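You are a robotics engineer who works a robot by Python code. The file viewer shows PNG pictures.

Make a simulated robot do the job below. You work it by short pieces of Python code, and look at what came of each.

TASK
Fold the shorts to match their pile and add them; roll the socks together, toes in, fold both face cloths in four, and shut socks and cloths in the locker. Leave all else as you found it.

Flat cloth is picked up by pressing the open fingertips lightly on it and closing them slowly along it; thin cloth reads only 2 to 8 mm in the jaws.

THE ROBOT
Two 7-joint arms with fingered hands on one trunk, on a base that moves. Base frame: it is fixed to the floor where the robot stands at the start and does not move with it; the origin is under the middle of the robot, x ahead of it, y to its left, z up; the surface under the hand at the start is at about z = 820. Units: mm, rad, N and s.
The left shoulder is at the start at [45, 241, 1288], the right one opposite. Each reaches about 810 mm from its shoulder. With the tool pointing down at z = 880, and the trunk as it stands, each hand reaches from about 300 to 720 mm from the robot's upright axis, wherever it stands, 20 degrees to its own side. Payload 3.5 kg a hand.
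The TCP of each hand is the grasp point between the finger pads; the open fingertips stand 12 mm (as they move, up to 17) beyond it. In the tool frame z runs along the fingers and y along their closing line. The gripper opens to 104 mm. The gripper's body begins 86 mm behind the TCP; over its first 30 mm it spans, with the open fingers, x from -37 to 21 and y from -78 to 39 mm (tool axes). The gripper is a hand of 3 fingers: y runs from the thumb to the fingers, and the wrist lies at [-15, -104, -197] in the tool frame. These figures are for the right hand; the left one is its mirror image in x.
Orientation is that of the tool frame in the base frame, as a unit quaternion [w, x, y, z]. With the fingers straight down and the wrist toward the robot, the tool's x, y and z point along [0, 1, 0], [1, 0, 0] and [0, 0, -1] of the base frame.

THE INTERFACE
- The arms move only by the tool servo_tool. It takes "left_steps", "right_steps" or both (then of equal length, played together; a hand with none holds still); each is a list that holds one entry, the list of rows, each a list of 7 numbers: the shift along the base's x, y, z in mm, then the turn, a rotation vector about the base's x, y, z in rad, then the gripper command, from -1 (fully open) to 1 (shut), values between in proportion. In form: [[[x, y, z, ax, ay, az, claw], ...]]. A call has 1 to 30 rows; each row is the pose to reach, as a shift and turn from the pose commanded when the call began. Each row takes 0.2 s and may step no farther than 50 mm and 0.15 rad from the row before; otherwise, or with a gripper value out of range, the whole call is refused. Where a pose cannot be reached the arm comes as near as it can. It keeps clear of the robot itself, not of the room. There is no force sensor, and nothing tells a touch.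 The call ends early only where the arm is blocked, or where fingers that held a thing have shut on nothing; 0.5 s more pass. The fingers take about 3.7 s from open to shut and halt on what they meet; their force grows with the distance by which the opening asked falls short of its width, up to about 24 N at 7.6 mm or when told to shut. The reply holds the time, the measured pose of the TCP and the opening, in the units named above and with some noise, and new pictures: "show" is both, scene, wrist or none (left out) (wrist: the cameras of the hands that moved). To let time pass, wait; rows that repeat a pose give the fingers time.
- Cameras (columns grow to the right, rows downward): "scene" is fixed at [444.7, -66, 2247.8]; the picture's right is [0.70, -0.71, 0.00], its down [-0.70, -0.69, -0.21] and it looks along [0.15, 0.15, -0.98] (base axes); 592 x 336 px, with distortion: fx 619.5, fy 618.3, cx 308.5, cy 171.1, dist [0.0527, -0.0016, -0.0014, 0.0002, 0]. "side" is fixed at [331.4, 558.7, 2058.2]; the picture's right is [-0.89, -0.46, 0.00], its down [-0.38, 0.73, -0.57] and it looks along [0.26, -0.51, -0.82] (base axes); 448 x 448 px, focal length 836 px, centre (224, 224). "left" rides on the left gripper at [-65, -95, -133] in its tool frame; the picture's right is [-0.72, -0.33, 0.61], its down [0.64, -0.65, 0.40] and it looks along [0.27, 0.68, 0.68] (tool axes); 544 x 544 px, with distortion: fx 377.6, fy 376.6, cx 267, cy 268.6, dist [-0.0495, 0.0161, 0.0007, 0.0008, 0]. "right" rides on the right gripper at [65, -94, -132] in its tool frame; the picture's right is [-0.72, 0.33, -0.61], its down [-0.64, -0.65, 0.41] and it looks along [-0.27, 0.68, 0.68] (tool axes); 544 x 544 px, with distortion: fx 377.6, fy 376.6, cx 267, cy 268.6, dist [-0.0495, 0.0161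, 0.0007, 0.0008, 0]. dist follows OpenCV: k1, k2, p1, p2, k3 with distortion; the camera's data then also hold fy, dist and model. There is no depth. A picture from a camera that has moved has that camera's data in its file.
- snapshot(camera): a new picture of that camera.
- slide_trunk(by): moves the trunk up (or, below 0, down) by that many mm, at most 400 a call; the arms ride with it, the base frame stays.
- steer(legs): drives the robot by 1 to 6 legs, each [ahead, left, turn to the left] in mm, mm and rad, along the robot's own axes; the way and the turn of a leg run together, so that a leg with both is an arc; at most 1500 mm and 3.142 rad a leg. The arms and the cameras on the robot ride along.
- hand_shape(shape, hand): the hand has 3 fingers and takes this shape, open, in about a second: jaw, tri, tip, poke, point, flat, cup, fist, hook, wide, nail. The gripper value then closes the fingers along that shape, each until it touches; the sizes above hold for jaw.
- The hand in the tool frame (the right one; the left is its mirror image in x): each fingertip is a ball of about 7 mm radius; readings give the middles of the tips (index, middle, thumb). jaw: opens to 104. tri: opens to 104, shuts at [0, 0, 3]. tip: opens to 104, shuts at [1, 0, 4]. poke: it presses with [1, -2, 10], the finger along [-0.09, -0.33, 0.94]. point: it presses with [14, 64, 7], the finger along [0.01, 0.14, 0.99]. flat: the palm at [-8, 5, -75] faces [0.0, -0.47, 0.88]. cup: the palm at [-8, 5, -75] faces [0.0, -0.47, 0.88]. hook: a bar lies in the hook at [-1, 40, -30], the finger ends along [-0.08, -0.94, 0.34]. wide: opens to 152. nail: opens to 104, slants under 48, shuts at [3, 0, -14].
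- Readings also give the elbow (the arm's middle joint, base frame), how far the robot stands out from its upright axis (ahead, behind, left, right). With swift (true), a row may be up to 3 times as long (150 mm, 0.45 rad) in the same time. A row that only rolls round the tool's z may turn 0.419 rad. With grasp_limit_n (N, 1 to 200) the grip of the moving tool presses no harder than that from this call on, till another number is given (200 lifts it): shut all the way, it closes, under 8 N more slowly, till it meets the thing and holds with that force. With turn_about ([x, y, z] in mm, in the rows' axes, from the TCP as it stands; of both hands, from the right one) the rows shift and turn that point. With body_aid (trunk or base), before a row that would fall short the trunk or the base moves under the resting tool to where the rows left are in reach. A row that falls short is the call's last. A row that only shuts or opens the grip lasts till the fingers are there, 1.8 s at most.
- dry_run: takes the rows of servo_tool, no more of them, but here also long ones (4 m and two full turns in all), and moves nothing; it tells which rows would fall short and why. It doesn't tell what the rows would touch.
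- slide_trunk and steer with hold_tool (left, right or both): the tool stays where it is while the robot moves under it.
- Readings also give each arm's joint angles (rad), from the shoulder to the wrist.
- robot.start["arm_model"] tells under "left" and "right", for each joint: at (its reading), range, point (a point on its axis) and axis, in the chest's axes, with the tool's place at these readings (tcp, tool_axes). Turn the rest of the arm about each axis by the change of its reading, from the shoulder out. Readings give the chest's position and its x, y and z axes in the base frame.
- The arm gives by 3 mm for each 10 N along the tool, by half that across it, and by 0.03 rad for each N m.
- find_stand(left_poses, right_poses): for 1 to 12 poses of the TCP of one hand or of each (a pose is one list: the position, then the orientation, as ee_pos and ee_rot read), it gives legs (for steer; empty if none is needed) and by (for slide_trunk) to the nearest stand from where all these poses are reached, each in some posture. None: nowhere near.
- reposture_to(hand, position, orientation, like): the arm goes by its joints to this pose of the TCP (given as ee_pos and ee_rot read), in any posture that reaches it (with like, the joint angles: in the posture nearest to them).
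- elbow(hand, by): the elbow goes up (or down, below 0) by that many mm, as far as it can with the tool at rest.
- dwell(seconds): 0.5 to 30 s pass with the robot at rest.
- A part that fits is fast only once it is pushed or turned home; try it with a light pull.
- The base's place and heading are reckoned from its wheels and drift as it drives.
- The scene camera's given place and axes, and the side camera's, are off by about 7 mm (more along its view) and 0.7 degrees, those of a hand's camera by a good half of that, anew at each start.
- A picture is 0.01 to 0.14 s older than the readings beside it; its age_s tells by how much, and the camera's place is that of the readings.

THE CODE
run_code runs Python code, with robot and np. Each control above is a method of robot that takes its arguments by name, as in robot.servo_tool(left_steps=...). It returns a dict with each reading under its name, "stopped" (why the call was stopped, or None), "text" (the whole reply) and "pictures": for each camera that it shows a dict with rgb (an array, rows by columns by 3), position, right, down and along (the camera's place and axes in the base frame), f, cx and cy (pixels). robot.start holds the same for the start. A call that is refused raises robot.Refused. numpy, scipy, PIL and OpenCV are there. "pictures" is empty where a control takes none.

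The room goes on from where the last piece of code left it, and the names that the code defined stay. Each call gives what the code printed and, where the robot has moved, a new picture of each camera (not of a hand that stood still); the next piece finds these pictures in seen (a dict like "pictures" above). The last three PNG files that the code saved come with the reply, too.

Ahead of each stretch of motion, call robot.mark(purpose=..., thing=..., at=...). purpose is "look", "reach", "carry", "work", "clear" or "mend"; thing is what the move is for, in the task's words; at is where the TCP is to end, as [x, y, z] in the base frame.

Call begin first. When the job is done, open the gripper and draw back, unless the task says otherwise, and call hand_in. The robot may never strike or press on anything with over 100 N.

Request:
begin()

```text
The code runs in /workdir/runs/start0.
t: 0.0
left_ee_pos: [522.2, 221.9, 1258.4]
left_ee_rot: [-0.001, 0.707, 0.708, -0.001]
left_finger_gap: 103.7
left_shape: jaw
left_fingertips: [[-6.2, 57.8, 2.7], [11.1, 58.7, 4.1], [-0.1, -59.7, 2.6]]
left_joint angles: [1.716, 0.782, -1.098, 1.787, 1.194, -1.698, 0.887]
left_elbow: [276.0, 435.0, 1318.0]
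right_ee_pos: [542.0, -166.9, 1255.3]
right_ee_rot: [-0.001, 0.707, 0.707, -0.001]
right_finger_gap: 103.7
right_shape: jaw
right_fingertips: [[5.9, 58.3, 3.2], [-11.9, 59.5, 4.8], [0.1, -59.0, 2.5]]
right_joint angles: [1.751, 0.618, -1.168, 1.682, 1.15, -1.682, 0.953]
right_elbow: [304.0, -394.0, 1327.0]
trunk travel left (down, up): [-383.0, 371.0]
robot x, y, heading: [-0.4, 1.2, -0.001]
stands out: [620.0, 240.0, 510.0, 470.0]
chest position: [25.5, -0.0, 1289.0]
chest axes: [[0.9975, 0.0, -0.0706], [0.0, 1.0, 0.0], [0.0706, 0.0, 0.9975]]
at 0 s; pictures: scene, right, left, side
```

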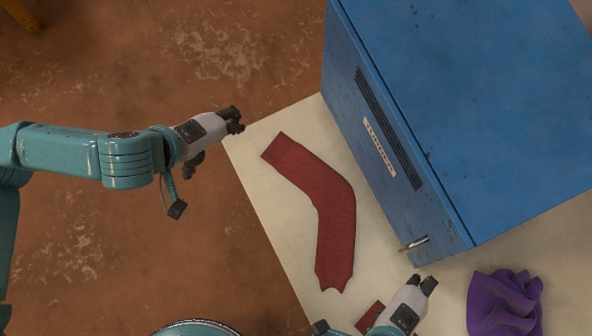

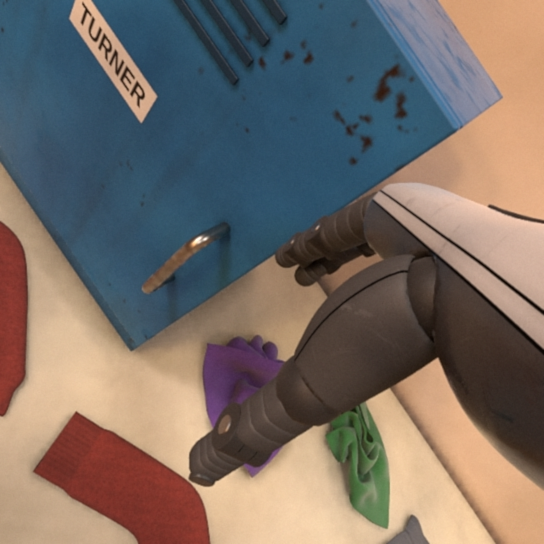

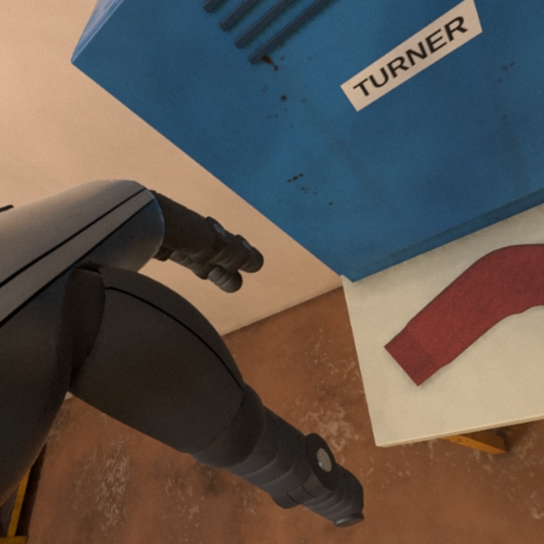

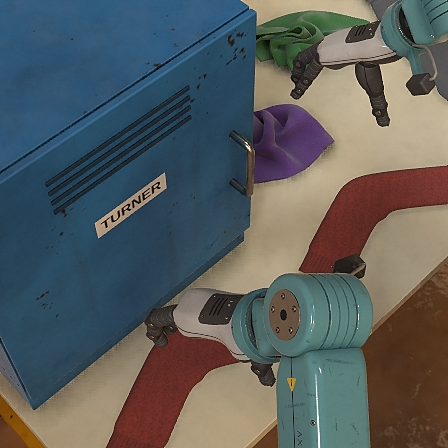

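```python
import numpy as np, cv2, json
from PIL import Image
s=robot.start
for k,v in s.items():
    if k not in('pictures',): print(k, v if k!='text' else '')
for c,p in s['pictures'].items():
    print(c,{k:(v if k!='rgb' else v.shape) for k,v in p.items()})
import os; print(os.getcwd(), os.listdir('.'))
def save(name,img,sc=1):
    im=Image.fromarray(np.asarray(img).astype(np.uint8))
    if sc!=1: im=im.resize((int(im.width*sc),int(im.height*sc)),Image.BICUBIC)
    im.save(name)
save('a.png',s['pictures']['scene']['rgb'],2.5)
save('b.png',s['pictures']['side']['rgb'],2.5)
save('c.png',s['pictures']['right']['rgb'],2)
```

```text
stopped None
text 
t 0.0
left_ee_pos [522.2, 221.9, 1258.4]
left_ee_rot [-0.001, 0.707, 0.708, -0.001]
left_finger_gap 103.7
left_shape jaw
left_fingertips [[-6.2, 57.8, 2.7], [11.1, 58.7, 4.1], [-0.1, -59.7, 2.6]]
left_joint angles [1.716, 0.782, -1.098, 1.787, 1.194, -1.698, 0.887]
left_elbow [276.0, 435.0, 1318.0]
right_ee_pos [542.0, -166.9, 1255.3]
right_ee_rot [-0.001, 0.707, 0.707, -0.001]
right_finger_gap 103.7
right_shape jaw
right_fingertips [[5.9, 58.3, 3.2], [-11.9, 59.5, 4.8], [0.1, -59.0, 2.5]]
right_joint angles [1.751, 0.618, -1.168, 1.682, 1.15, -1.682, 0.953]
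right_elbow [304.0, -394.0, 1327.0]
trunk travel left (down, up) [-383.0, 371.0]
robot x, y, heading [-0.4, 1.2, -0.001]
stands out [620.0, 240.0, 510.0, 470.0]
chest position [25.5, -0.0, 1289.0]
chest axes [[0.9975, 0.0, -0.0706], [0.0, 1.0, 0.0], [0.0706, 0.0, 0.9975]]
arm_model {'left': {'at': [1.71636, 0.78191, -1.09781, 1.78687, 1.1945, -1.69751, 0.88628], 'range': [[-1.15192, 2.96706], [-0.40143, 2.56563], [-2.56563, 2.56563], [0.03491, 2.51327], [-2.86234, 2.86234], [-2.00713, 2.00713], [-3.00197, 3.00197]], 'point': [[20.0, 173.5, 0.0], [20.0, 240.5, 0.0], [83.5, 304.3, 9.3], [247.7, 434.9, 46.6], [305.6, 382.4, 98.0], [379.7, 237.0, 194.0], [415.8, 237.0, 152.5]], 'axis': [[0.0, -1.0, 0.0], [-0.1451, 0.0, 0.9894], [-0.702, -0.7047, -0.103], [0.4468, -0.3232, -0.8342], [-0.3912, 0.768, -0.5071], [-0.5841, -0.633, -0.5081], [-0.656, -0.0005, 0.7547]], 'slides': [False, False, False, False, False, False, False], 'tcp': [497.6, 221.9, 4.5], 'tool_axes': [[-0.001, 1.0, -0.0003], [0.9976, 0.001, 0.0697], [0.0697, -0.0002, -0.9976]]}, 'right': {'at': [1.75109, 0.61732, -1.16728, 1.68302, 1.15052, -1.6832, 0.95365], 'range': [[-1.15192, 2.96706], [-0.40143, 2.56563], [-2.56563, 2.56563], [0.03491, 2.51327], [-2.86234, 2.86234], [-2.00713, 2.00713], [-3.00197, 3.00197]], 'point': [[20.0, -173.5, 0.0], [20.0, -240.5, 0.0], [92.6, -292.9, 13.2], [275.0, -393.5, 58.0], [331.5, -335.5, 104.9], [399.7, -182.1, 192.4], [435.8, -182.1, 150.9]], 'axis': [[0.0, -1.0, 0.0], [0.1794, 0.0, -0.9838], [0.8022, -0.5788, 0.1463], [-0.3885, -0.3202, 0.864], [0.3606, 0.81, 0.4624], [0.6156, -0.5791, 0.5345], [0.6559, 0.0005, -0.7549]], 'slides': [False, False, False, False, False, False, False], 'tcp': [517.6, -166.9, 2.9], 'tool_axes': [[0.0001, 1.0, 0.0007], [0.9976, -0.0001, 0.0695],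 [0.0695, 0.0007, -0.9976]]}}
scene {'position': array([ 444.7,  -66. , 2247.8]), 'right': array([ 0.7028, -0.7114,  0.    ]), 'down': array([-0.6955, -0.687 , -0.2106]), 'along': array([ 0.1498,  0.148 , -0.9776]), 'f': 619.5, 'cx': 308.5, 'cy': 171.1, 'fy': 618.3, 'dist': array([ 0.0527, -0.0016, -0.0014,  0.0002,  0.    ]), 'model': 'radial', 'age_s': 0.089, 'rgb': (336, 592, 3)}
right {'position': array([ 447.8, -101.8, 1387.9]), 'right': array([ 0.3267, -0.7196,  0.6128]), 'down': array([-0.6524, -0.6408, -0.4046]), 'along': array([ 0.6838, -0.2676, -0.6788]), 'f': 377.6, 'cx': 267.0, 'cy': 268.6, 'fy': 376.6, 'dist': array([-0.0495,  0.0161,  0.0007,  0.0008,  0.    ]), 'model': 'radial', 'age_s': 0.042, 'rgb': (544, 544, 3)}
left {'position': array([ 428.3,  155.3, 1391.1]), 'right': array([-0.3249, -0.7198, -0.6134]), 'down': array([-0.6537,  0.6396, -0.4042]), 'along': array([ 0.6834,  0.2696, -0.6784]), 'f': 377.6, 'cx': 267.0, 'cy': 268.6, 'fy': 376.6, 'dist': array([-0.0495,  0.0161,  0.0007,  0.0008,  0.    ]), 'model': 'radial', 'age_s': 0.036, 'rgb': (544, 544, 3)}
side {'position': array([ 331.4,  558.7, 2058.2]), 'right': array([-0.8883, -0.4593,  0.    ]), 'down': array([-0.3765,  0.7282, -0.5727]), 'along': array([ 0.2631, -0.5087, -0.8198]), 'f': 836.0, 'cx': 224.0, 'cy': 224.0, 'age_s': 0.076, 'rgb': (448, 448, 3)}
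/workdir/runs/start0 ['now.json', '.link', '.new', '.mark', '.shown', 'printed.txt', 'pics']
at 0 s; pictures: a.png, b.png, c.png
```

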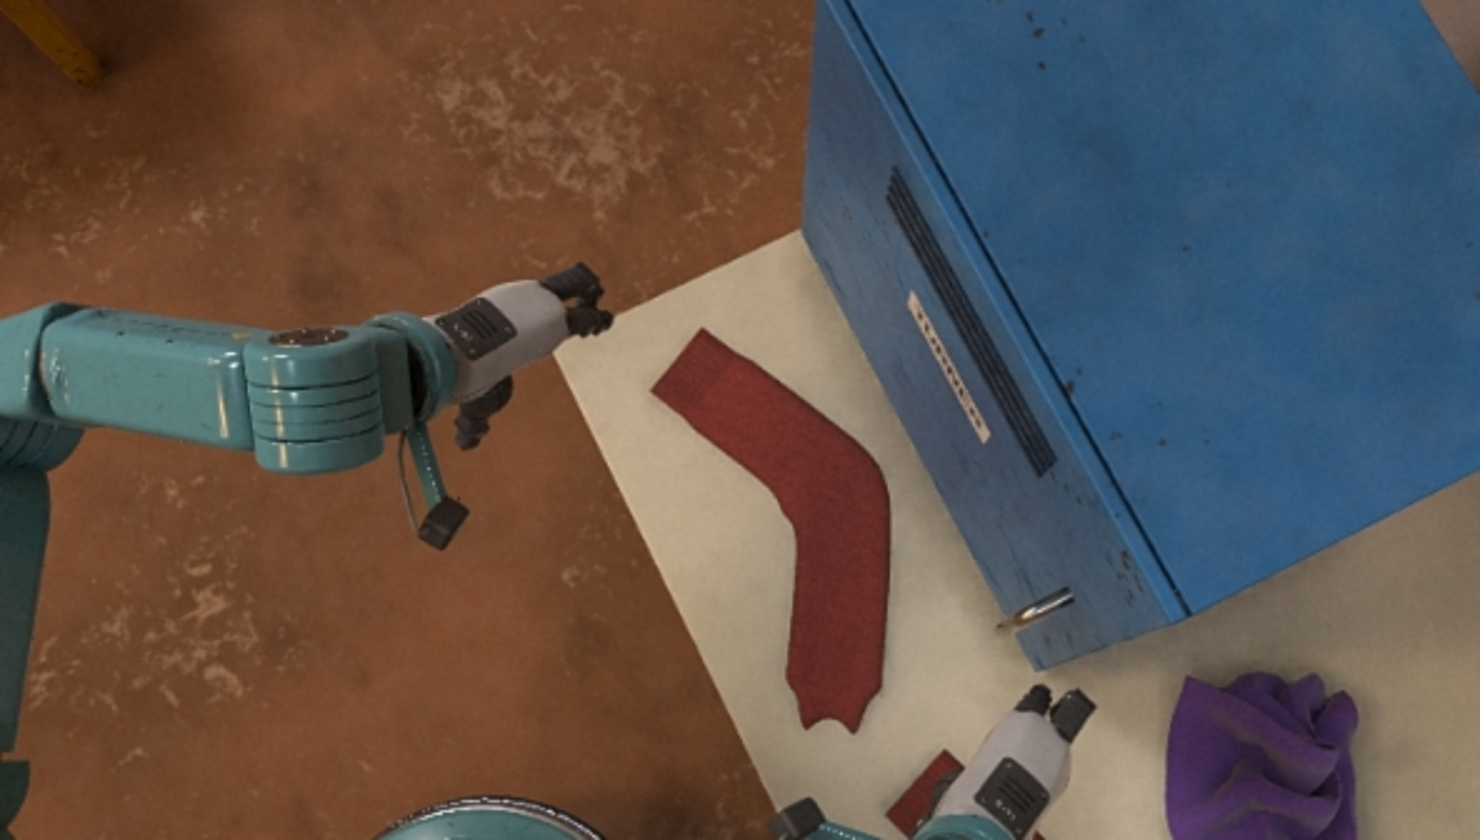

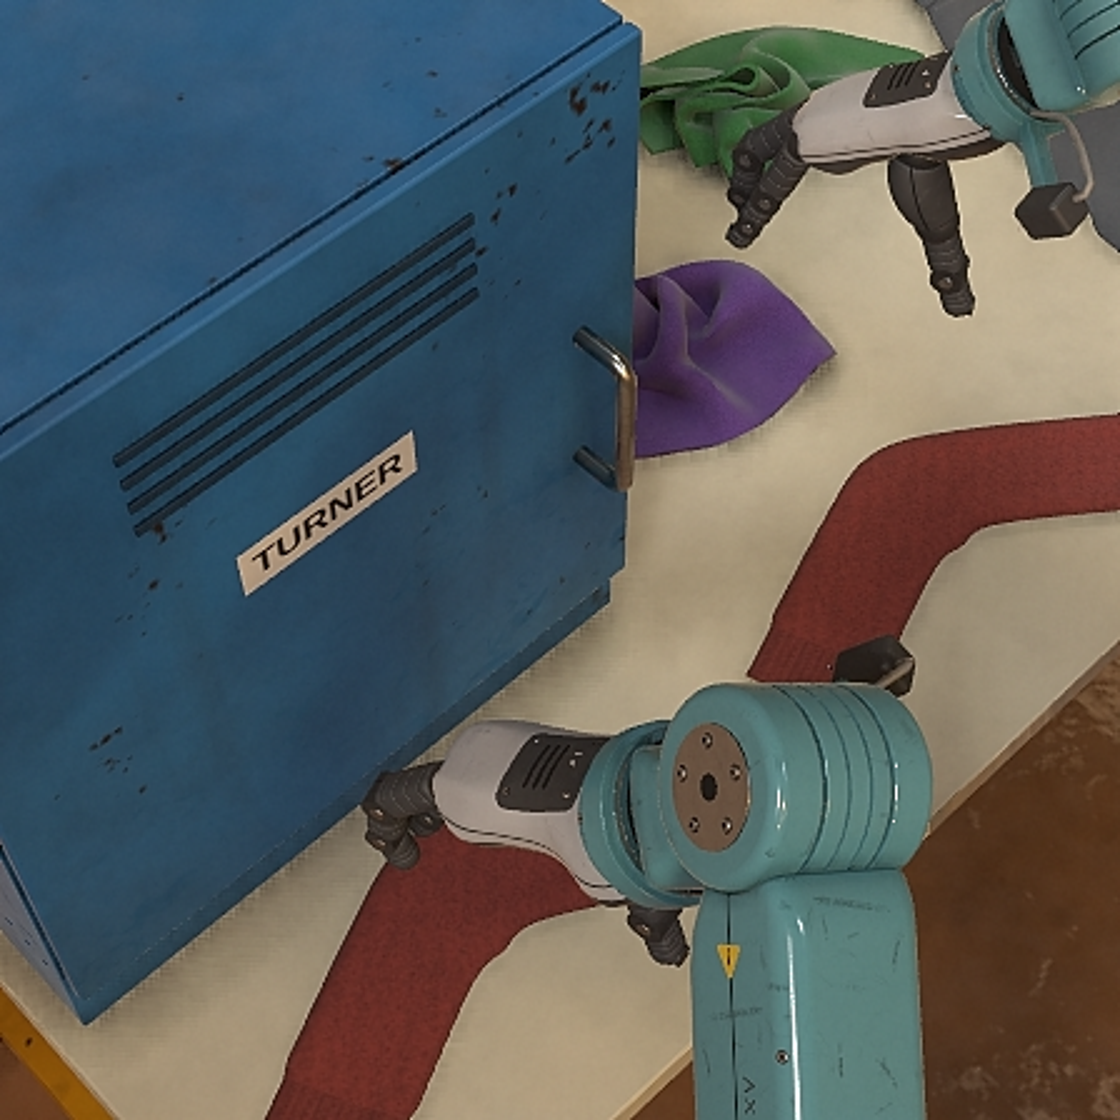

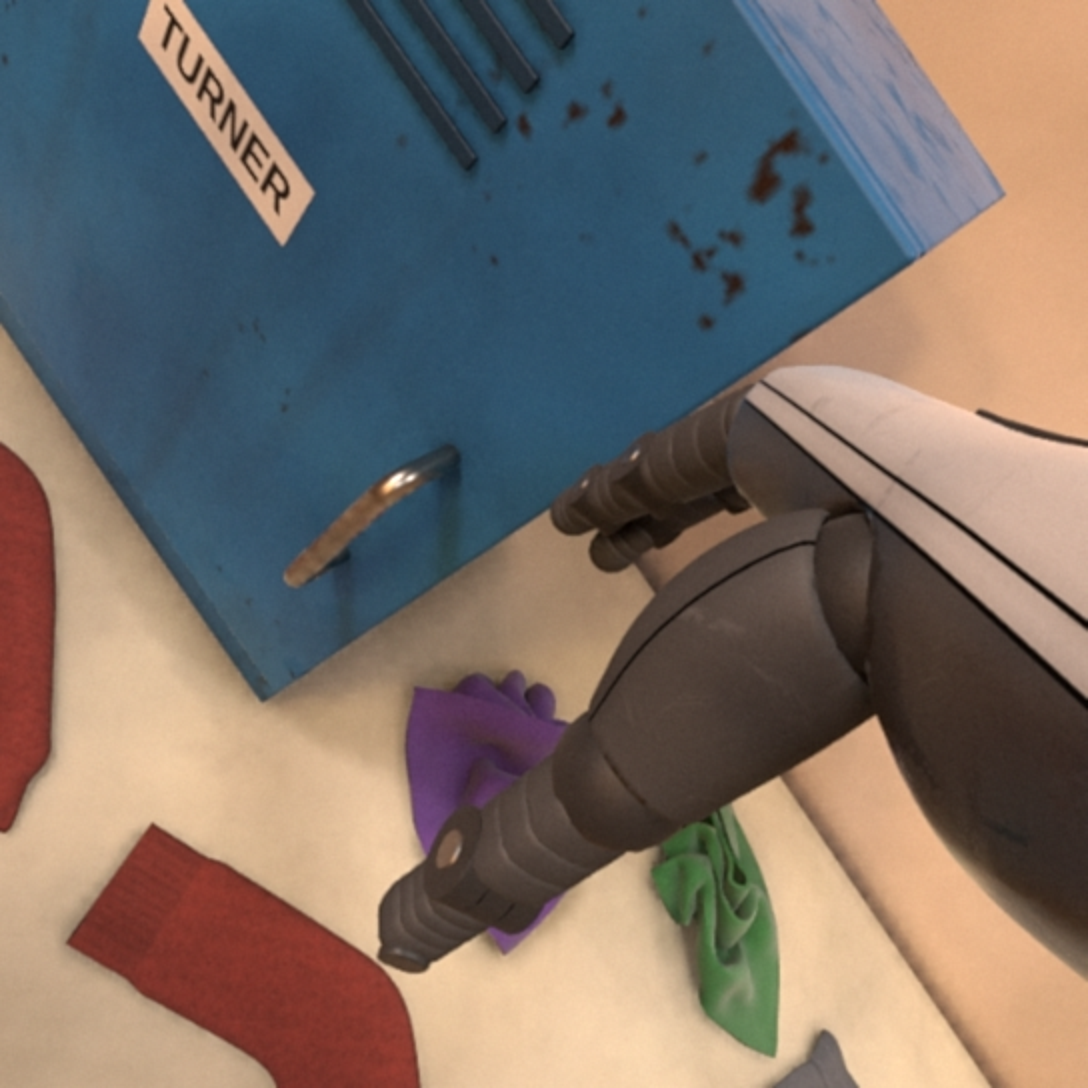

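```python
from scipy.spatial.transform import Rotation as Rot
from PIL import ImageDraw
def camK(p):
    K=np.array([[p['f'],0,p['cx']],[0,p.get('fy',p['f']),p['cy']],[0,0,1.]])
    d=np.array(p['dist'],float) if p.get('dist') is not None else np.zeros(5)
    R=np.array([p['right'],p['down'],p['along']],float)
    return K,d,R,np.array(p['position'],float)
def proj(p,P):
    K,d,R,c=camK(p)
    P=np.asarray(P,float); sh=P.shape
    X=(P.reshape(-1,3)-c)@R.T
    z=X[:,2]; x=X[:,0]/z; y=X[:,1]/z
    r2=x*x+y*y; k=1+d[0]*r2+d[1]*r2*r2+d[4]*r2**3
    xd=x*k+2*d[2]*x*y+d[3]*(r2+2*x*x); yd=y*k+d[2]*(r2+2*y*y)+2*d[3]*x*y
    u=K[0,0]*xd+K[0,2]; v=K[1,1]*yd+K[1,2]
    bad=(z<=1)|(r2>2.0)
    u[bad]=-1e4; v[bad]=-1e4
    return np.stack([u,v],-1).reshape(sh[:-1]+(2,))
def ray(p,uv):
    K,d,R,c=camK(p)
    n=cv2.undistortPoints(np.array([[uv]],float),K,d)[0,0]
    v=R.T@np.array([n[0],n[1],1]); return c,v/np.linalg.norm(v)
def hit(p,uv,z=820):
    c,v=ray(p,uv); return c+v*(z-c[2])/v[2]
def tri(obs):
    A=np.zeros((3,3));b=np.zeros(3);L=[]
    for p,uv in obs:
        c,v=ray(p,uv); M=np.eye(3)-np.outer(v,v); A+=M;b+=M@c;L.append((c,M))
    X=np.linalg.solve(A,b)
    return X,[round(float(np.linalg.norm(M@(X-c))),1) for c,M in L]
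def ortho(p,x0,x1,y0,y1,z=820,res=1.0,grid=100):
    # up = +x, left = +y
    xs=np.arange(x1,x0,-res); ys=np.arange(y1,y0,-res)
    X,Y=np.meshgrid(xs,ys,indexing='ij')
    uv=proj(p,np.stack([X,Y,np.full_like(X,z)],-1)).astype(np.float32)
    im=cv2.remap(np.ascontiguousarray(p['rgb']),uv[...,0],uv[...,1],cv2.INTER_CUBIC)
    if grid:
        I=Image.fromarray(im); D=ImageDraw.Draw(I,'RGBA')
        for x in np.arange(np.ceil(x0/grid)*grid,x1,grid):
            r=(x1-x)/res; D.line([(0,r),(I.width,r)],fill=(255,255,255,70)); D.text((2,r),str(int(x)),fill=(255,255,0))
        for y in np.arange(np.ceil(y0/grid)*grid,y1,grid):
            c=(y1-y)/res; D.line([(c,0),(c,I.height)],fill=(255,255,255,70)); D.text((c+2,2),str(int(y)),fill=(255,255,0))
        im=np.array(I)
    return im
P0=s['pictures']
save('a.png',ortho(P0['scene'],100,1200,-900,600,res=1.3))
save('b.png',ortho(P0['side'],100,1200,-900,600,res=1.3))
save('c.png',ortho(P0['right'],100,1200,-900,600,res=1.3))
```

```text
at 0 s; pictures: a.png, b.png, c.png
```

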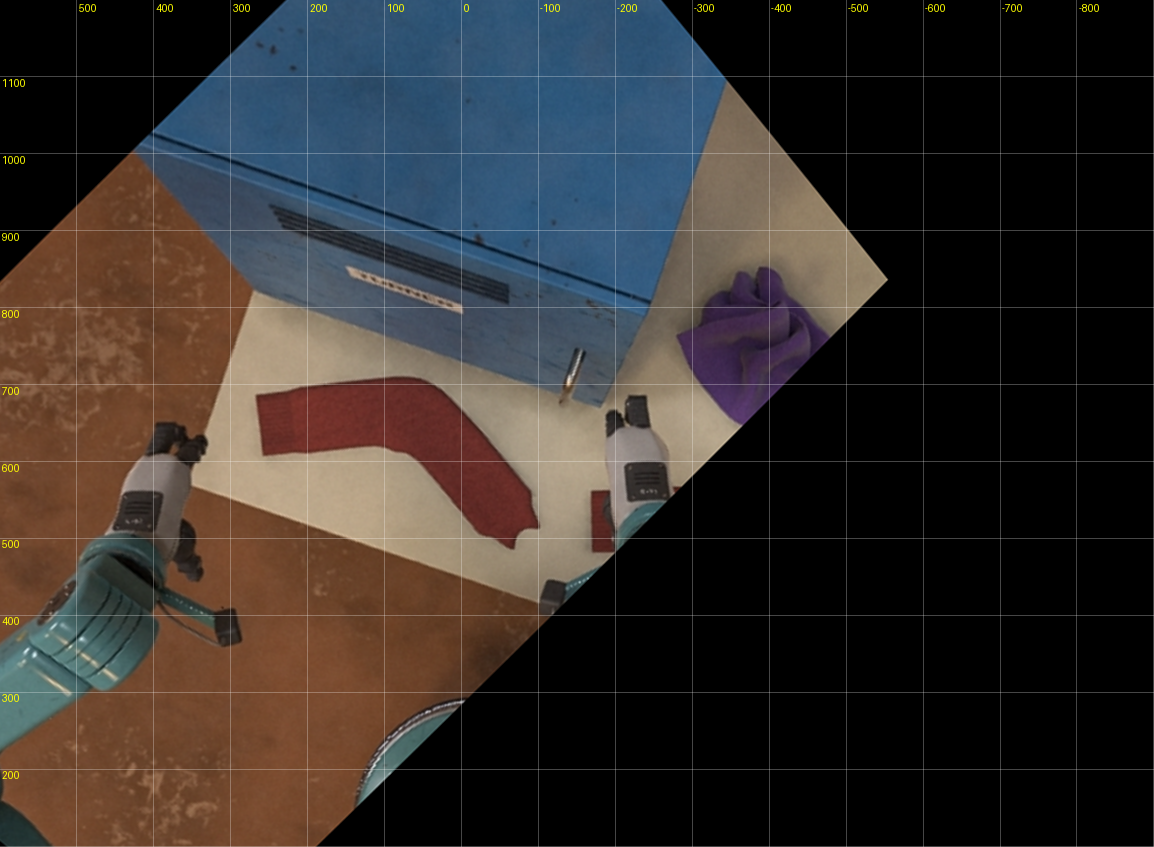

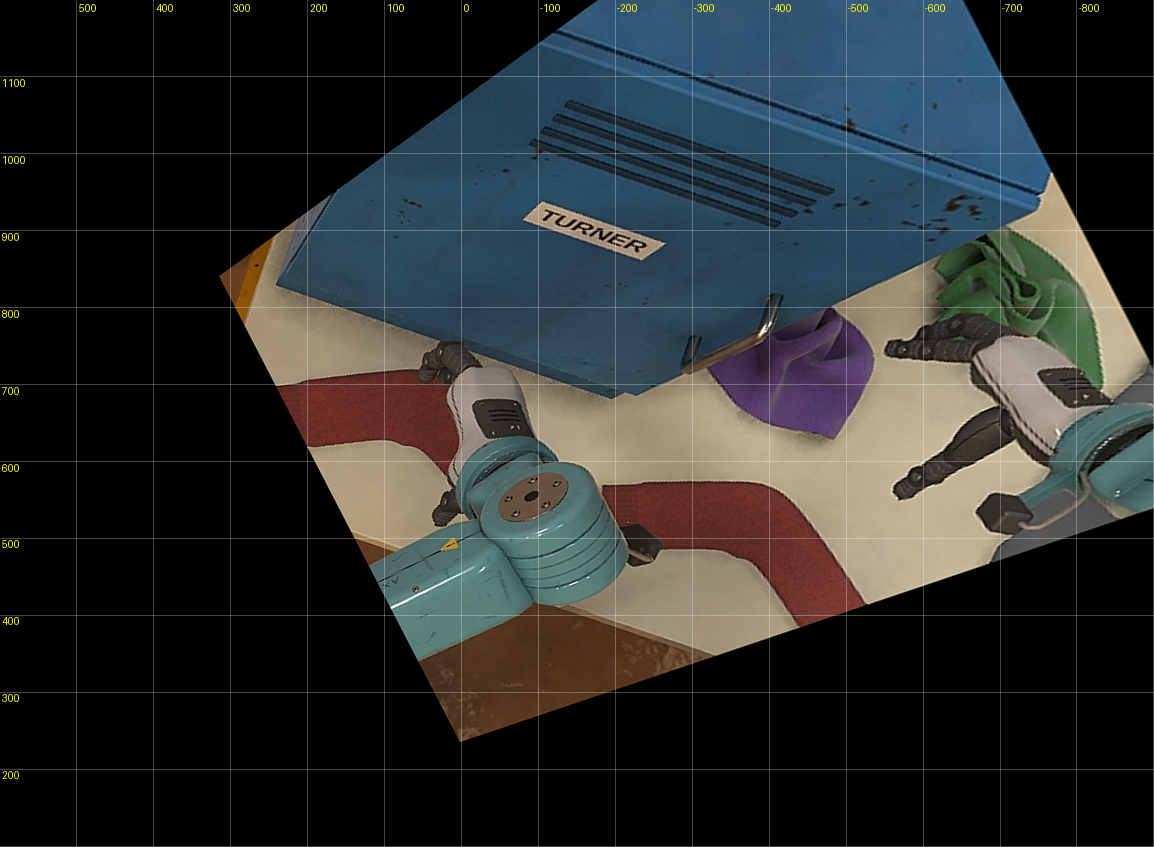

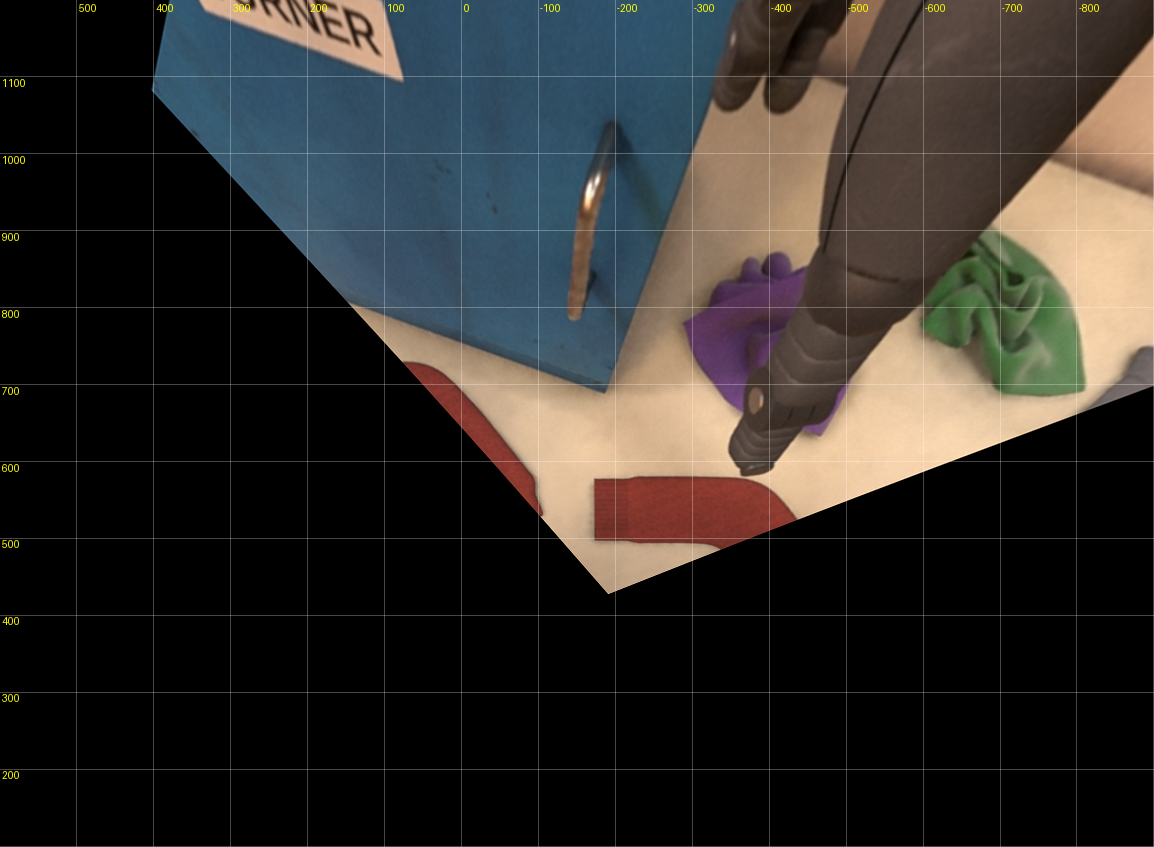

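```python
sc,sd,rc,lc=P0['scene'],P0['side'],P0['right'],P0['left']
def q(u,v,k): return ((u+0.5)/k-0.5,(v+0.5)/k-0.5)
print('edge scene',hit(sc,q(555,355,2.5)),hit(sc,q(775,810,2.5)))
print('edge left',hit(lc,(376,446)),hit(lc,(543,418)))
print('lock bottom right',tri([(sc,q(1037,671,2.5)),(sd,q(609,603,2.5)),(rc,q(265,702,2))]))
print('lock top right door',tri([(sc,q(1175,622,2.5)),(sd,q(640,38,2.5)),(rc,q(914,260,2))]))
print('lock bottom left',tri([(sd,q(86,1025,2.5)),(lc,(353,282))]))
print('lock top left',hit(lc,(71,62),1300))
print('cuff2',tri([(sd,q(748,672,2.5)),(rc,q(152,823,2))]), hit(rc,q(152,823,2)),hit(sc,q(945,750,2.5)))
print('cuff1',tri([(sc,q(703,328,2.5)),(lc,(384,347))]),tri([(sc,q(651,390,2.5)),(lc,(418,386))]))
print('purple corner',tri([(sc,q(1187,676,2.5)),(rc,q(415,688,2))]),tri([(sd,q(836,352,2.5)),(rc,q(505,953,2))]))
print('handle top',tri([(sc,q(1070,595,2.5)),(sd,q(580,335,2.5)),(rc,q(452,455,2))]))
print('handle bottom out',tri([(sc,q(1001,627,2.5)),(sd,q(624,487,2.5)),(rc,q(292,580,2))]))
print('rtip', proj(sc,[542+59,-166.9-11,1255-4])*2.5, proj(sd,[542+59,-166.9+6,1255-3])*2.5,proj(sd,[542-59,-166.9,1255-3])*2.5)
save('a.png',ortho(P0['left'],100,1200,-500,1000,res=1.3))
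```

```text
edge scene [569.32241274 347.40922669 820.        ] [416.77480576 -97.28446871 820.        ]
edge left [578.75102383 353.4042918  820.        ] [504.59386386 150.96600657 820.        ]
lock bottom right (array([ 672.73165217, -179.02497359,  849.13049005]), [5.4, 3.5, 6.3])
lock top right door (array([ 666.47713682, -178.90465682, 1348.0813459 ]), [4.0, 5.0, 3.1])
lock bottom left (array([828.29834369, 242.51497939, 823.1323717 ]), [0.3, 0.3])
lock top left [1331.19887776  371.28263194 1300.        ]
cuff2 (array([ 567.36259829, -168.34835049,  849.9139838 ]), [3.6, 3.6]) [ 577.90774782 -172.44401235  820.        ] [ 561.77378412 -169.27189434  820.        ]
cuff1 (array([682.23137775, 258.57661087, 847.75522653]), [1.2, 1.2]) (array([605.03435363, 248.54931565, 854.87252934]), [1.6, 1.6])
purple corner (array([ 754.03707845, -273.31132908,  864.69051006]), [0.4, 0.4]) (array([ 609.89413608, -416.51000394,  898.8581463 ]), [0.9, 0.9])
handle top (array([ 674.47780337, -135.92511549, 1167.95820167]), [4.0, 3.9, 3.1])
handle bottom out (array([ 639.88819836, -122.6077358 , 1066.56534395]), [4.0, 1.5, 4.8])
rtip [1071.24668502  709.04194126] [733.27897612 248.17684272] [947.95162568 318.26773581]
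at 0 s; pictures: a.png
```

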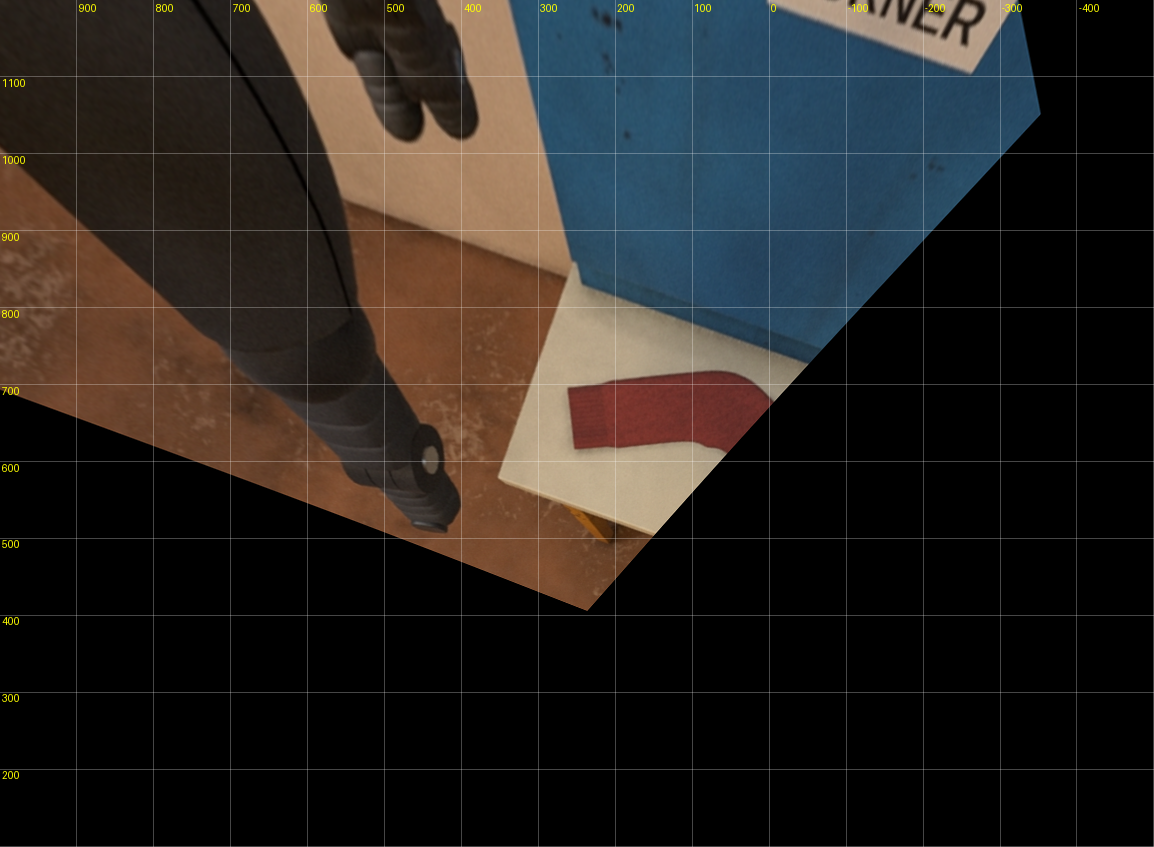

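```python
def pose_of(r): 
    x,y,h=r['robot x, y, heading']; return np.array([x,y,h])
def leg_to(cur,tgt):
    dx,dy=tgt[0]-cur[0],tgt[1]-cur[1]; h=cur[2]; th=tgt[2]-cur[2]
    b=np.array([np.cos(h)*dx+np.sin(h)*dy,-np.sin(h)*dx+np.cos(h)*dy])
    if abs(th)>1e-4:
        V=np.array([[np.sin(th),-(1-np.cos(th))],[1-np.cos(th),np.sin(th)]])/th
        b=np.linalg.solve(V,b)
    return [float(b[0]),float(b[1]),float(th)]
TH=-0.337
F=np.array([np.cos(TH),np.sin(TH),0]); Lf=np.array([-np.sin(TH),np.cos(TH),0])
tg=0*F-750*Lf
leg=leg_to(pose_of(s),[tg[0],tg[1],TH]); print(leg)
robot.mark(purpose='reach',thing='shorts',at=list(map(float,tg+542*F-167*Lf+[0,0,1255])))
r=robot.steer(legs=[leg])
print(r['text'])
for c,p in r['pictures'].items(): print(c,p['position'],p['along'])
```

```text
[-125.40104910992589, -744.0515783518509, -0.336]
t: 4.2
left_ee_pos: [318.9, -661.1, 1258.0]
left_ee_rot: [-0.001, 0.812, 0.584, -0.001]
left_finger_gap: 103.7
left_shape: jaw
left_fingertips: [[-6.2, 57.8, 2.7], [11.1, 58.7, 4.1], [-0.1, -59.7, 2.6]]
left_joint angles: [1.717, 0.782, -1.098, 1.787, 1.194, -1.698, 0.887]
left_elbow: [153.0, -382.0, 1318.0]
right_ee_pos: [213.5, -1035.9, 1255.2]
right_ee_rot: [-0.001, 0.812, 0.584, -0.001]
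right_finger_gap: 103.7
right_shape: jaw
right_fingertips: [[5.9, 58.3, 3.2], [-11.9, 59.5, 4.8], [0.1, -59.0, 2.5]]
right_joint angles: [1.751, 0.618, -1.168, 1.682, 1.15, -1.682, 0.953]
right_elbow: [-85.0, -1176.0, 1327.0]
trunk travel left (down, up): [-383.0, 371.0]
robot x, y, heading: [-247.5, -708.6, -0.322]
stands out: [620.0, 240.0, 510.0, 470.0]
chest position: [-222.8, -713.0, 1289.0]
chest axes: [[0.9453, -0.3185, -0.071], [0.3192, 0.9477, -0.0009], [0.0676, -0.0219, 0.9975]]
scene [ 444.7  -66.  2247.8] [ 0.1498  0.148  -0.9776]
at 4 s; pictures: scene, right, left, side
```

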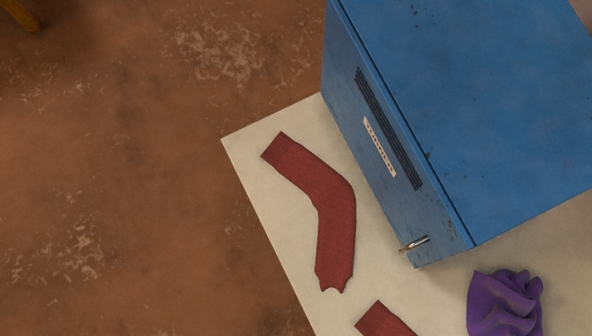

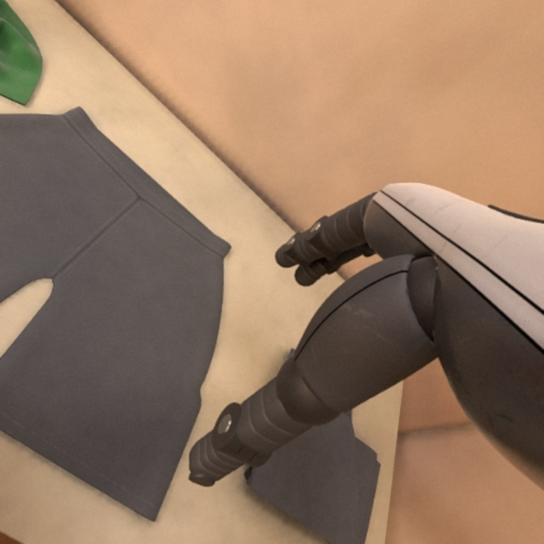

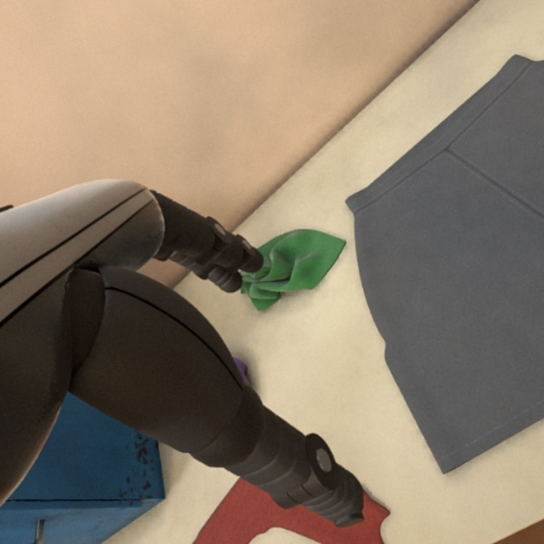

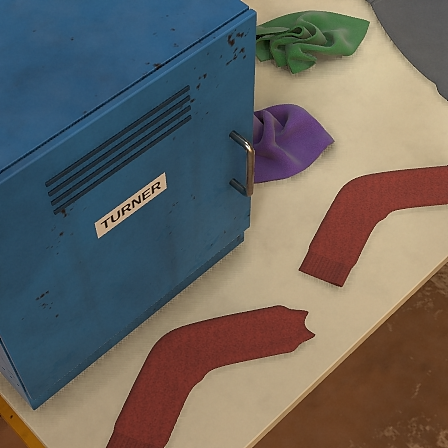

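```python
RT=Rot.from_euler('z',TH).as_matrix()   # table->base
def T2B(p): return np.asarray(p,float)@RT.T
def B2T(p): return np.asarray(p,float)@RT
def camT(p):
    q_=dict(p)
    for k in('position','right','down','along'): q_[k]=B2T(p[k])
    return q_
P1={k:camT(v) for k,v in seen.items()}
P0T={k:camT(v) for k,v in P0.items()}
ZT=825
save('a.png',ortho(P1['right'],300,1250,-1700,-200,z=ZT,res=1.2))
save('b.png',ortho(P1['left'],300,1250,-1400,100,z=ZT,res=1.2))
save('c.png',ortho(P1['side'],300,1250,-900,600,z=ZT,res=1.2))
print('fly',tri([(P1['right'],(138,198)),(P1['left'],(447,151))]))
print('wl',tri([(P1['right'],(79,107)),(P1['left'],(346,201))]))
print('green tip',tri([(P1['right'],(26,104)),(P1['left'],(346,241))]))
```

```text
fly (array([ 922.12571942, -767.86404731,  826.73629911]), [3.5, 3.5])
wl (array([ 993.97028029, -576.53330944,  827.25114553]), [3.6, 3.6])
green tip (array([ 922.23890696, -526.7265035 ,  816.81448944]), [5.1, 5.1])
at 4 s; pictures: a.png, b.png, c.png
```

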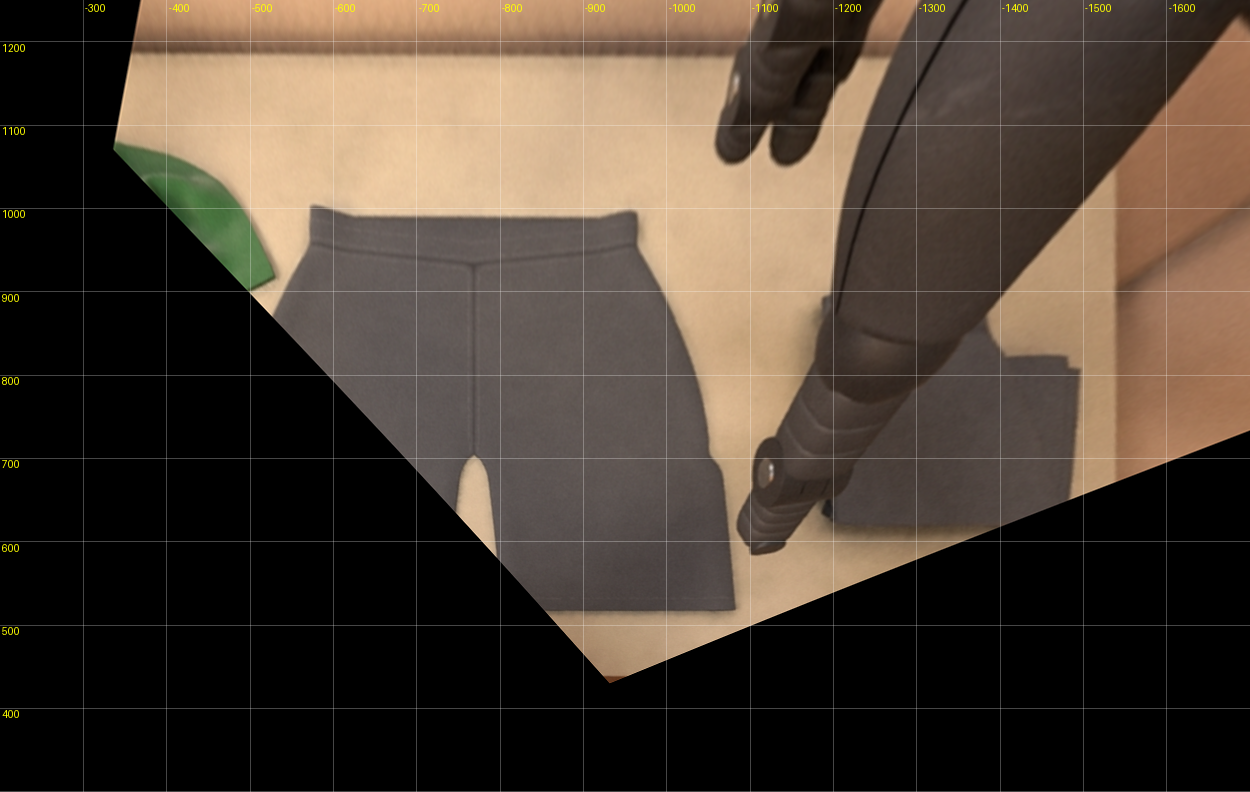

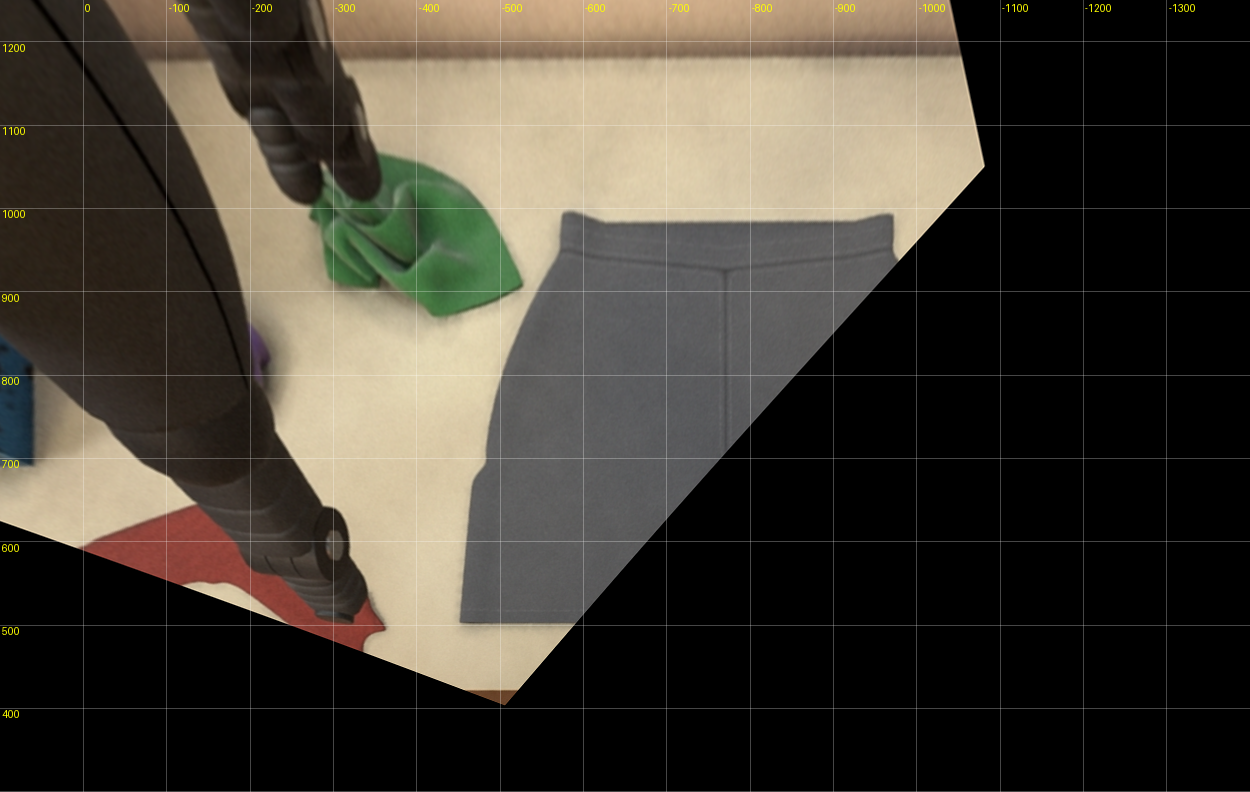

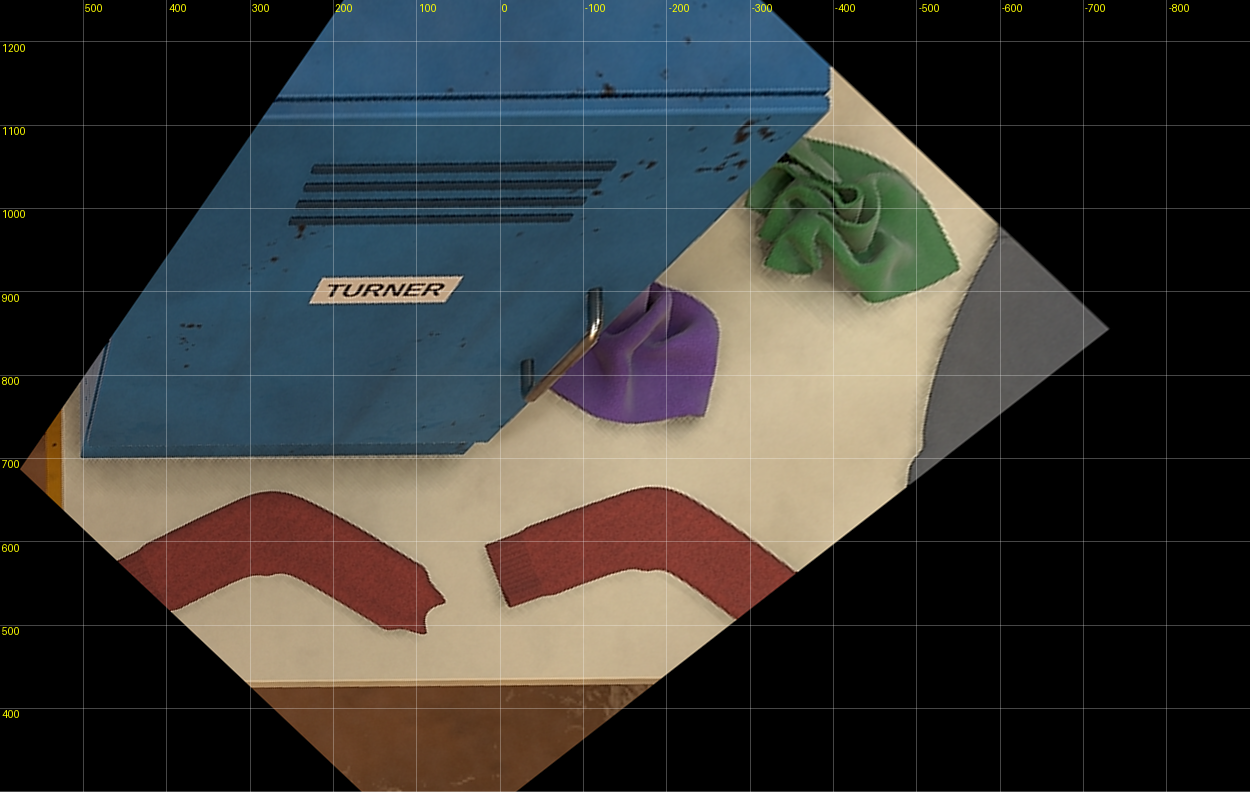

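```python
Rdown=np.array([[0,1,0],[1,0,0],[0,0,-1.]]).T
def RtoolT(yaw=0,pitch=0,roll=0):
    # in table axes; yaw about z (deg), pitch>0: fingers tilt forward (along tool y), roll>0: fingers tilt to the left
    return Rot.from_euler('z',np.radians(yaw)).as_matrix()@Rot.from_euler('y',-np.radians(pitch)).as_matrix()@Rot.from_euler('x',np.radians(roll)).as_matrix()@Rdown
def quat(R):
    x,y,z,w=Rot.from_matrix(R).as_quat(); return [float(w),float(x),float(y),float(z)]
def qR(q_): return Rot.from_quat([q_[1],q_[2],q_[3],q_[0]]).as_matrix()
def poseB(pT,R): return [float(v) for v in T2B(pT)]+quat(RT@R)
def baseT(r):
    x,y,h=r['robot x, y, heading']; p=B2T([x,y,0]); return np.array([p[0],p[1],h-TH])
last=r
print(baseT(r))
for X in (700,800,900,950,1000,1050,1100,1150):
    try:
        a=robot.find_stand(right_poses=[poseB([X,-950,838],RtoolT())])
        print(X,a['text'] if isinstance(a,dict) else a)
    except Exception as e: print(X,e)
print(a.keys())
```

```text
[ 7.25441719e-01 -7.50579565e+02  1.50000000e-02]
700 legs: []
by: -300.0
800 legs: [[150.0, 0.0, 0.0]]
by: -200.0
900 legs: [[225.0, 0.0, 0.0]]
by: -200.0
950 legs: [[225.0, 0.0, 0.0], [0.0, 0.0, 0.262]]
by: -200.0
1000 legs: [[225.0, 0.0, 0.0], [0.0, 0.0, 0.524]]
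by: -200.0
1050 legs: [[300.0, 0.0, 0.0], [0.0, 0.0, 1.047]]
by: -100.0
1100 legs: [[300.0, -150.0, 0.0], [0.0, 0.0, 1.047]]
by: -100.0
1150 legs: [[300.0, -150.0, 0.0], [0.0, 0.0, 1.047]]
by: -100.0
dict_keys(['stopped', 'text', 'legs', 'by', 'pictures'])
at 4 s; pictures: scene, side
```

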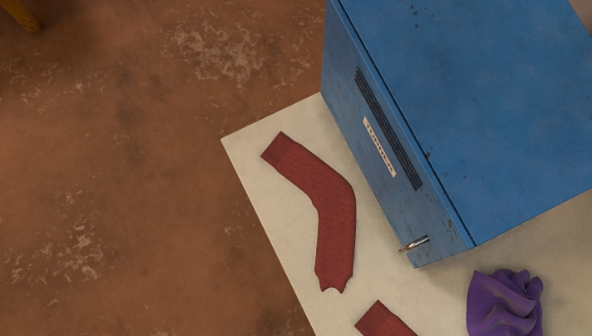

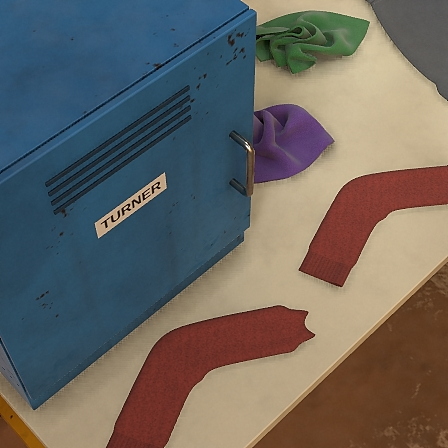

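```python
from scipy.optimize import least_squares
AM=s['arm_model']
def rodr(a,t):
    K=np.array([[0,-a[2],a[1]],[a[2],0,-a[0]],[-a[1],a[0],0]]); return np.eye(3)+np.sin(t)*K+(1-np.cos(t))*K@K
MD={}
for h in('left','right'):
    m=AM[h]; ax=np.array(m['axis']); ax/=np.linalg.norm(ax,axis=1)[:,None]
    U,_,Vt=np.linalg.svd(np.array(m['tool_axes']).T)
    MD[h]=dict(at=np.array(m['at']),pt=np.array(m['point']),ax=ax,tcp=np.array(m['tcp']),R=U@Vt,rng=np.array(m['range']))
def fk(h,q_,full=False):
    m=MD[h]; R=np.eye(3); t=np.zeros(3); pts=[]
    for i in range(7):
        pts.append(R@m['pt'][i]+t)
        Ri=rodr(m['ax'][i],q_[i]-m['at'][i]); ti=m['pt'][i]-Ri@m['pt'][i]
        t=R@ti+t; R=R@Ri
    p=R@m['tcp']+t
    return (p,R@m['R'],pts) if full else (p,R@m['R'])
def chestT(r):
    return B2T(r['chest position']), RT.T@np.array(r['chest axes']).T
def mkchest(X,Y,hd,z=1289,pitch=0.0706,fwd=25.5):
    Rz=Rot.from_euler('z',hd).as_matrix()
    return np.array([X,Y,z])+Rz@[fwd,0,0], Rz@Rot.from_euler('y',pitch).as_matrix()
def ik(h,ch,p,R,q0=None,w=0.5):
    c,Rc=ch; pc=Rc.T@(np.asarray(p,float)-c); Rr=Rc.T@R; m=MD[h]
    q0=m['at'] if q0 is None else np.asarray(q0)
    lo,hi=m['rng'][:,0]+0.03,m['rng'][:,1]-0.03
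    q0=np.clip(q0,lo+1e-3,hi-1e-3)
    def f(x):
        pp,RR=fk(h,x); return np.r_[pp-pc,300*Rot.from_matrix(RR@Rr.T).as_rotvec(),w*(x-q0)]
    o=least_squares(f,q0,bounds=(lo,hi),max_nfev=60)
    return o.x,float(np.linalg.norm(o.fun[:6]))
for h in ('left','right'):
    c,Rc=chestT(r); p,R=fk(h,r[h+'_joint angles']); print(c+Rc@p,B2T(r[h+'_ee_pos']))
    for qq in([0,0,0,0.035,0,0,0],):
        p,R,pts=fk(h,qq,True); print(np.round(pts),np.round(p),np.round(R,2))
# probe trunk front with find_stand
for X in (880,930,960,990):
  for Y in (-950,):
    a=robot.find_stand(right_poses=[poseB([X,Y,838],RtoolT())],left_poses=[poseB([X,Y+400,838],RtoolT())])
    print(X,a['text'])
```

```text
[ 519.47250169 -518.55451216 1258.20436874] [ 519.55971854 -518.46708561 1258.        ]
[[  20.  174.    0.]
 [  20.  240.    0.]
 [  20.  241.  -90.]
 [  49.  241. -302.]
 [  23.  241. -392.]
 [  30.  241. -581.]
 [  32.  241. -636.]] [   2.  225. -802.] [[-0.    0.82 -0.57]
 [ 1.    0.   -0.  ]
 [ 0.   -0.57 -0.82]]
[ 544.42785341 -907.68860693 1255.12123256] [ 544.01874341 -907.03619929 1255.2       ]
[[  20. -174.    0.]
 [  20. -240.    0.]
 [  20. -241.  -91.]
 [  49. -241. -302.]
 [  23. -241. -392.]
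 [  30. -240. -581.]
 [  32. -240. -636.]] [   2. -225. -802.] [[-0.    0.82 -0.57]
 [ 1.    0.    0.  ]
 [ 0.   -0.57 -0.82]]
880 legs: [[225.0, 0.0, 0.0]]
by: -200.0
930 legs: [[300.0, 0.0, 0.0]]
by: -100.0
960 legs: [[300.0, 0.0, 0.0]]
by: -100.0
990 legs: [[300.0, 0.0, 0.0]]
by: -100.0
at 4 s; pictures: scene, side
```

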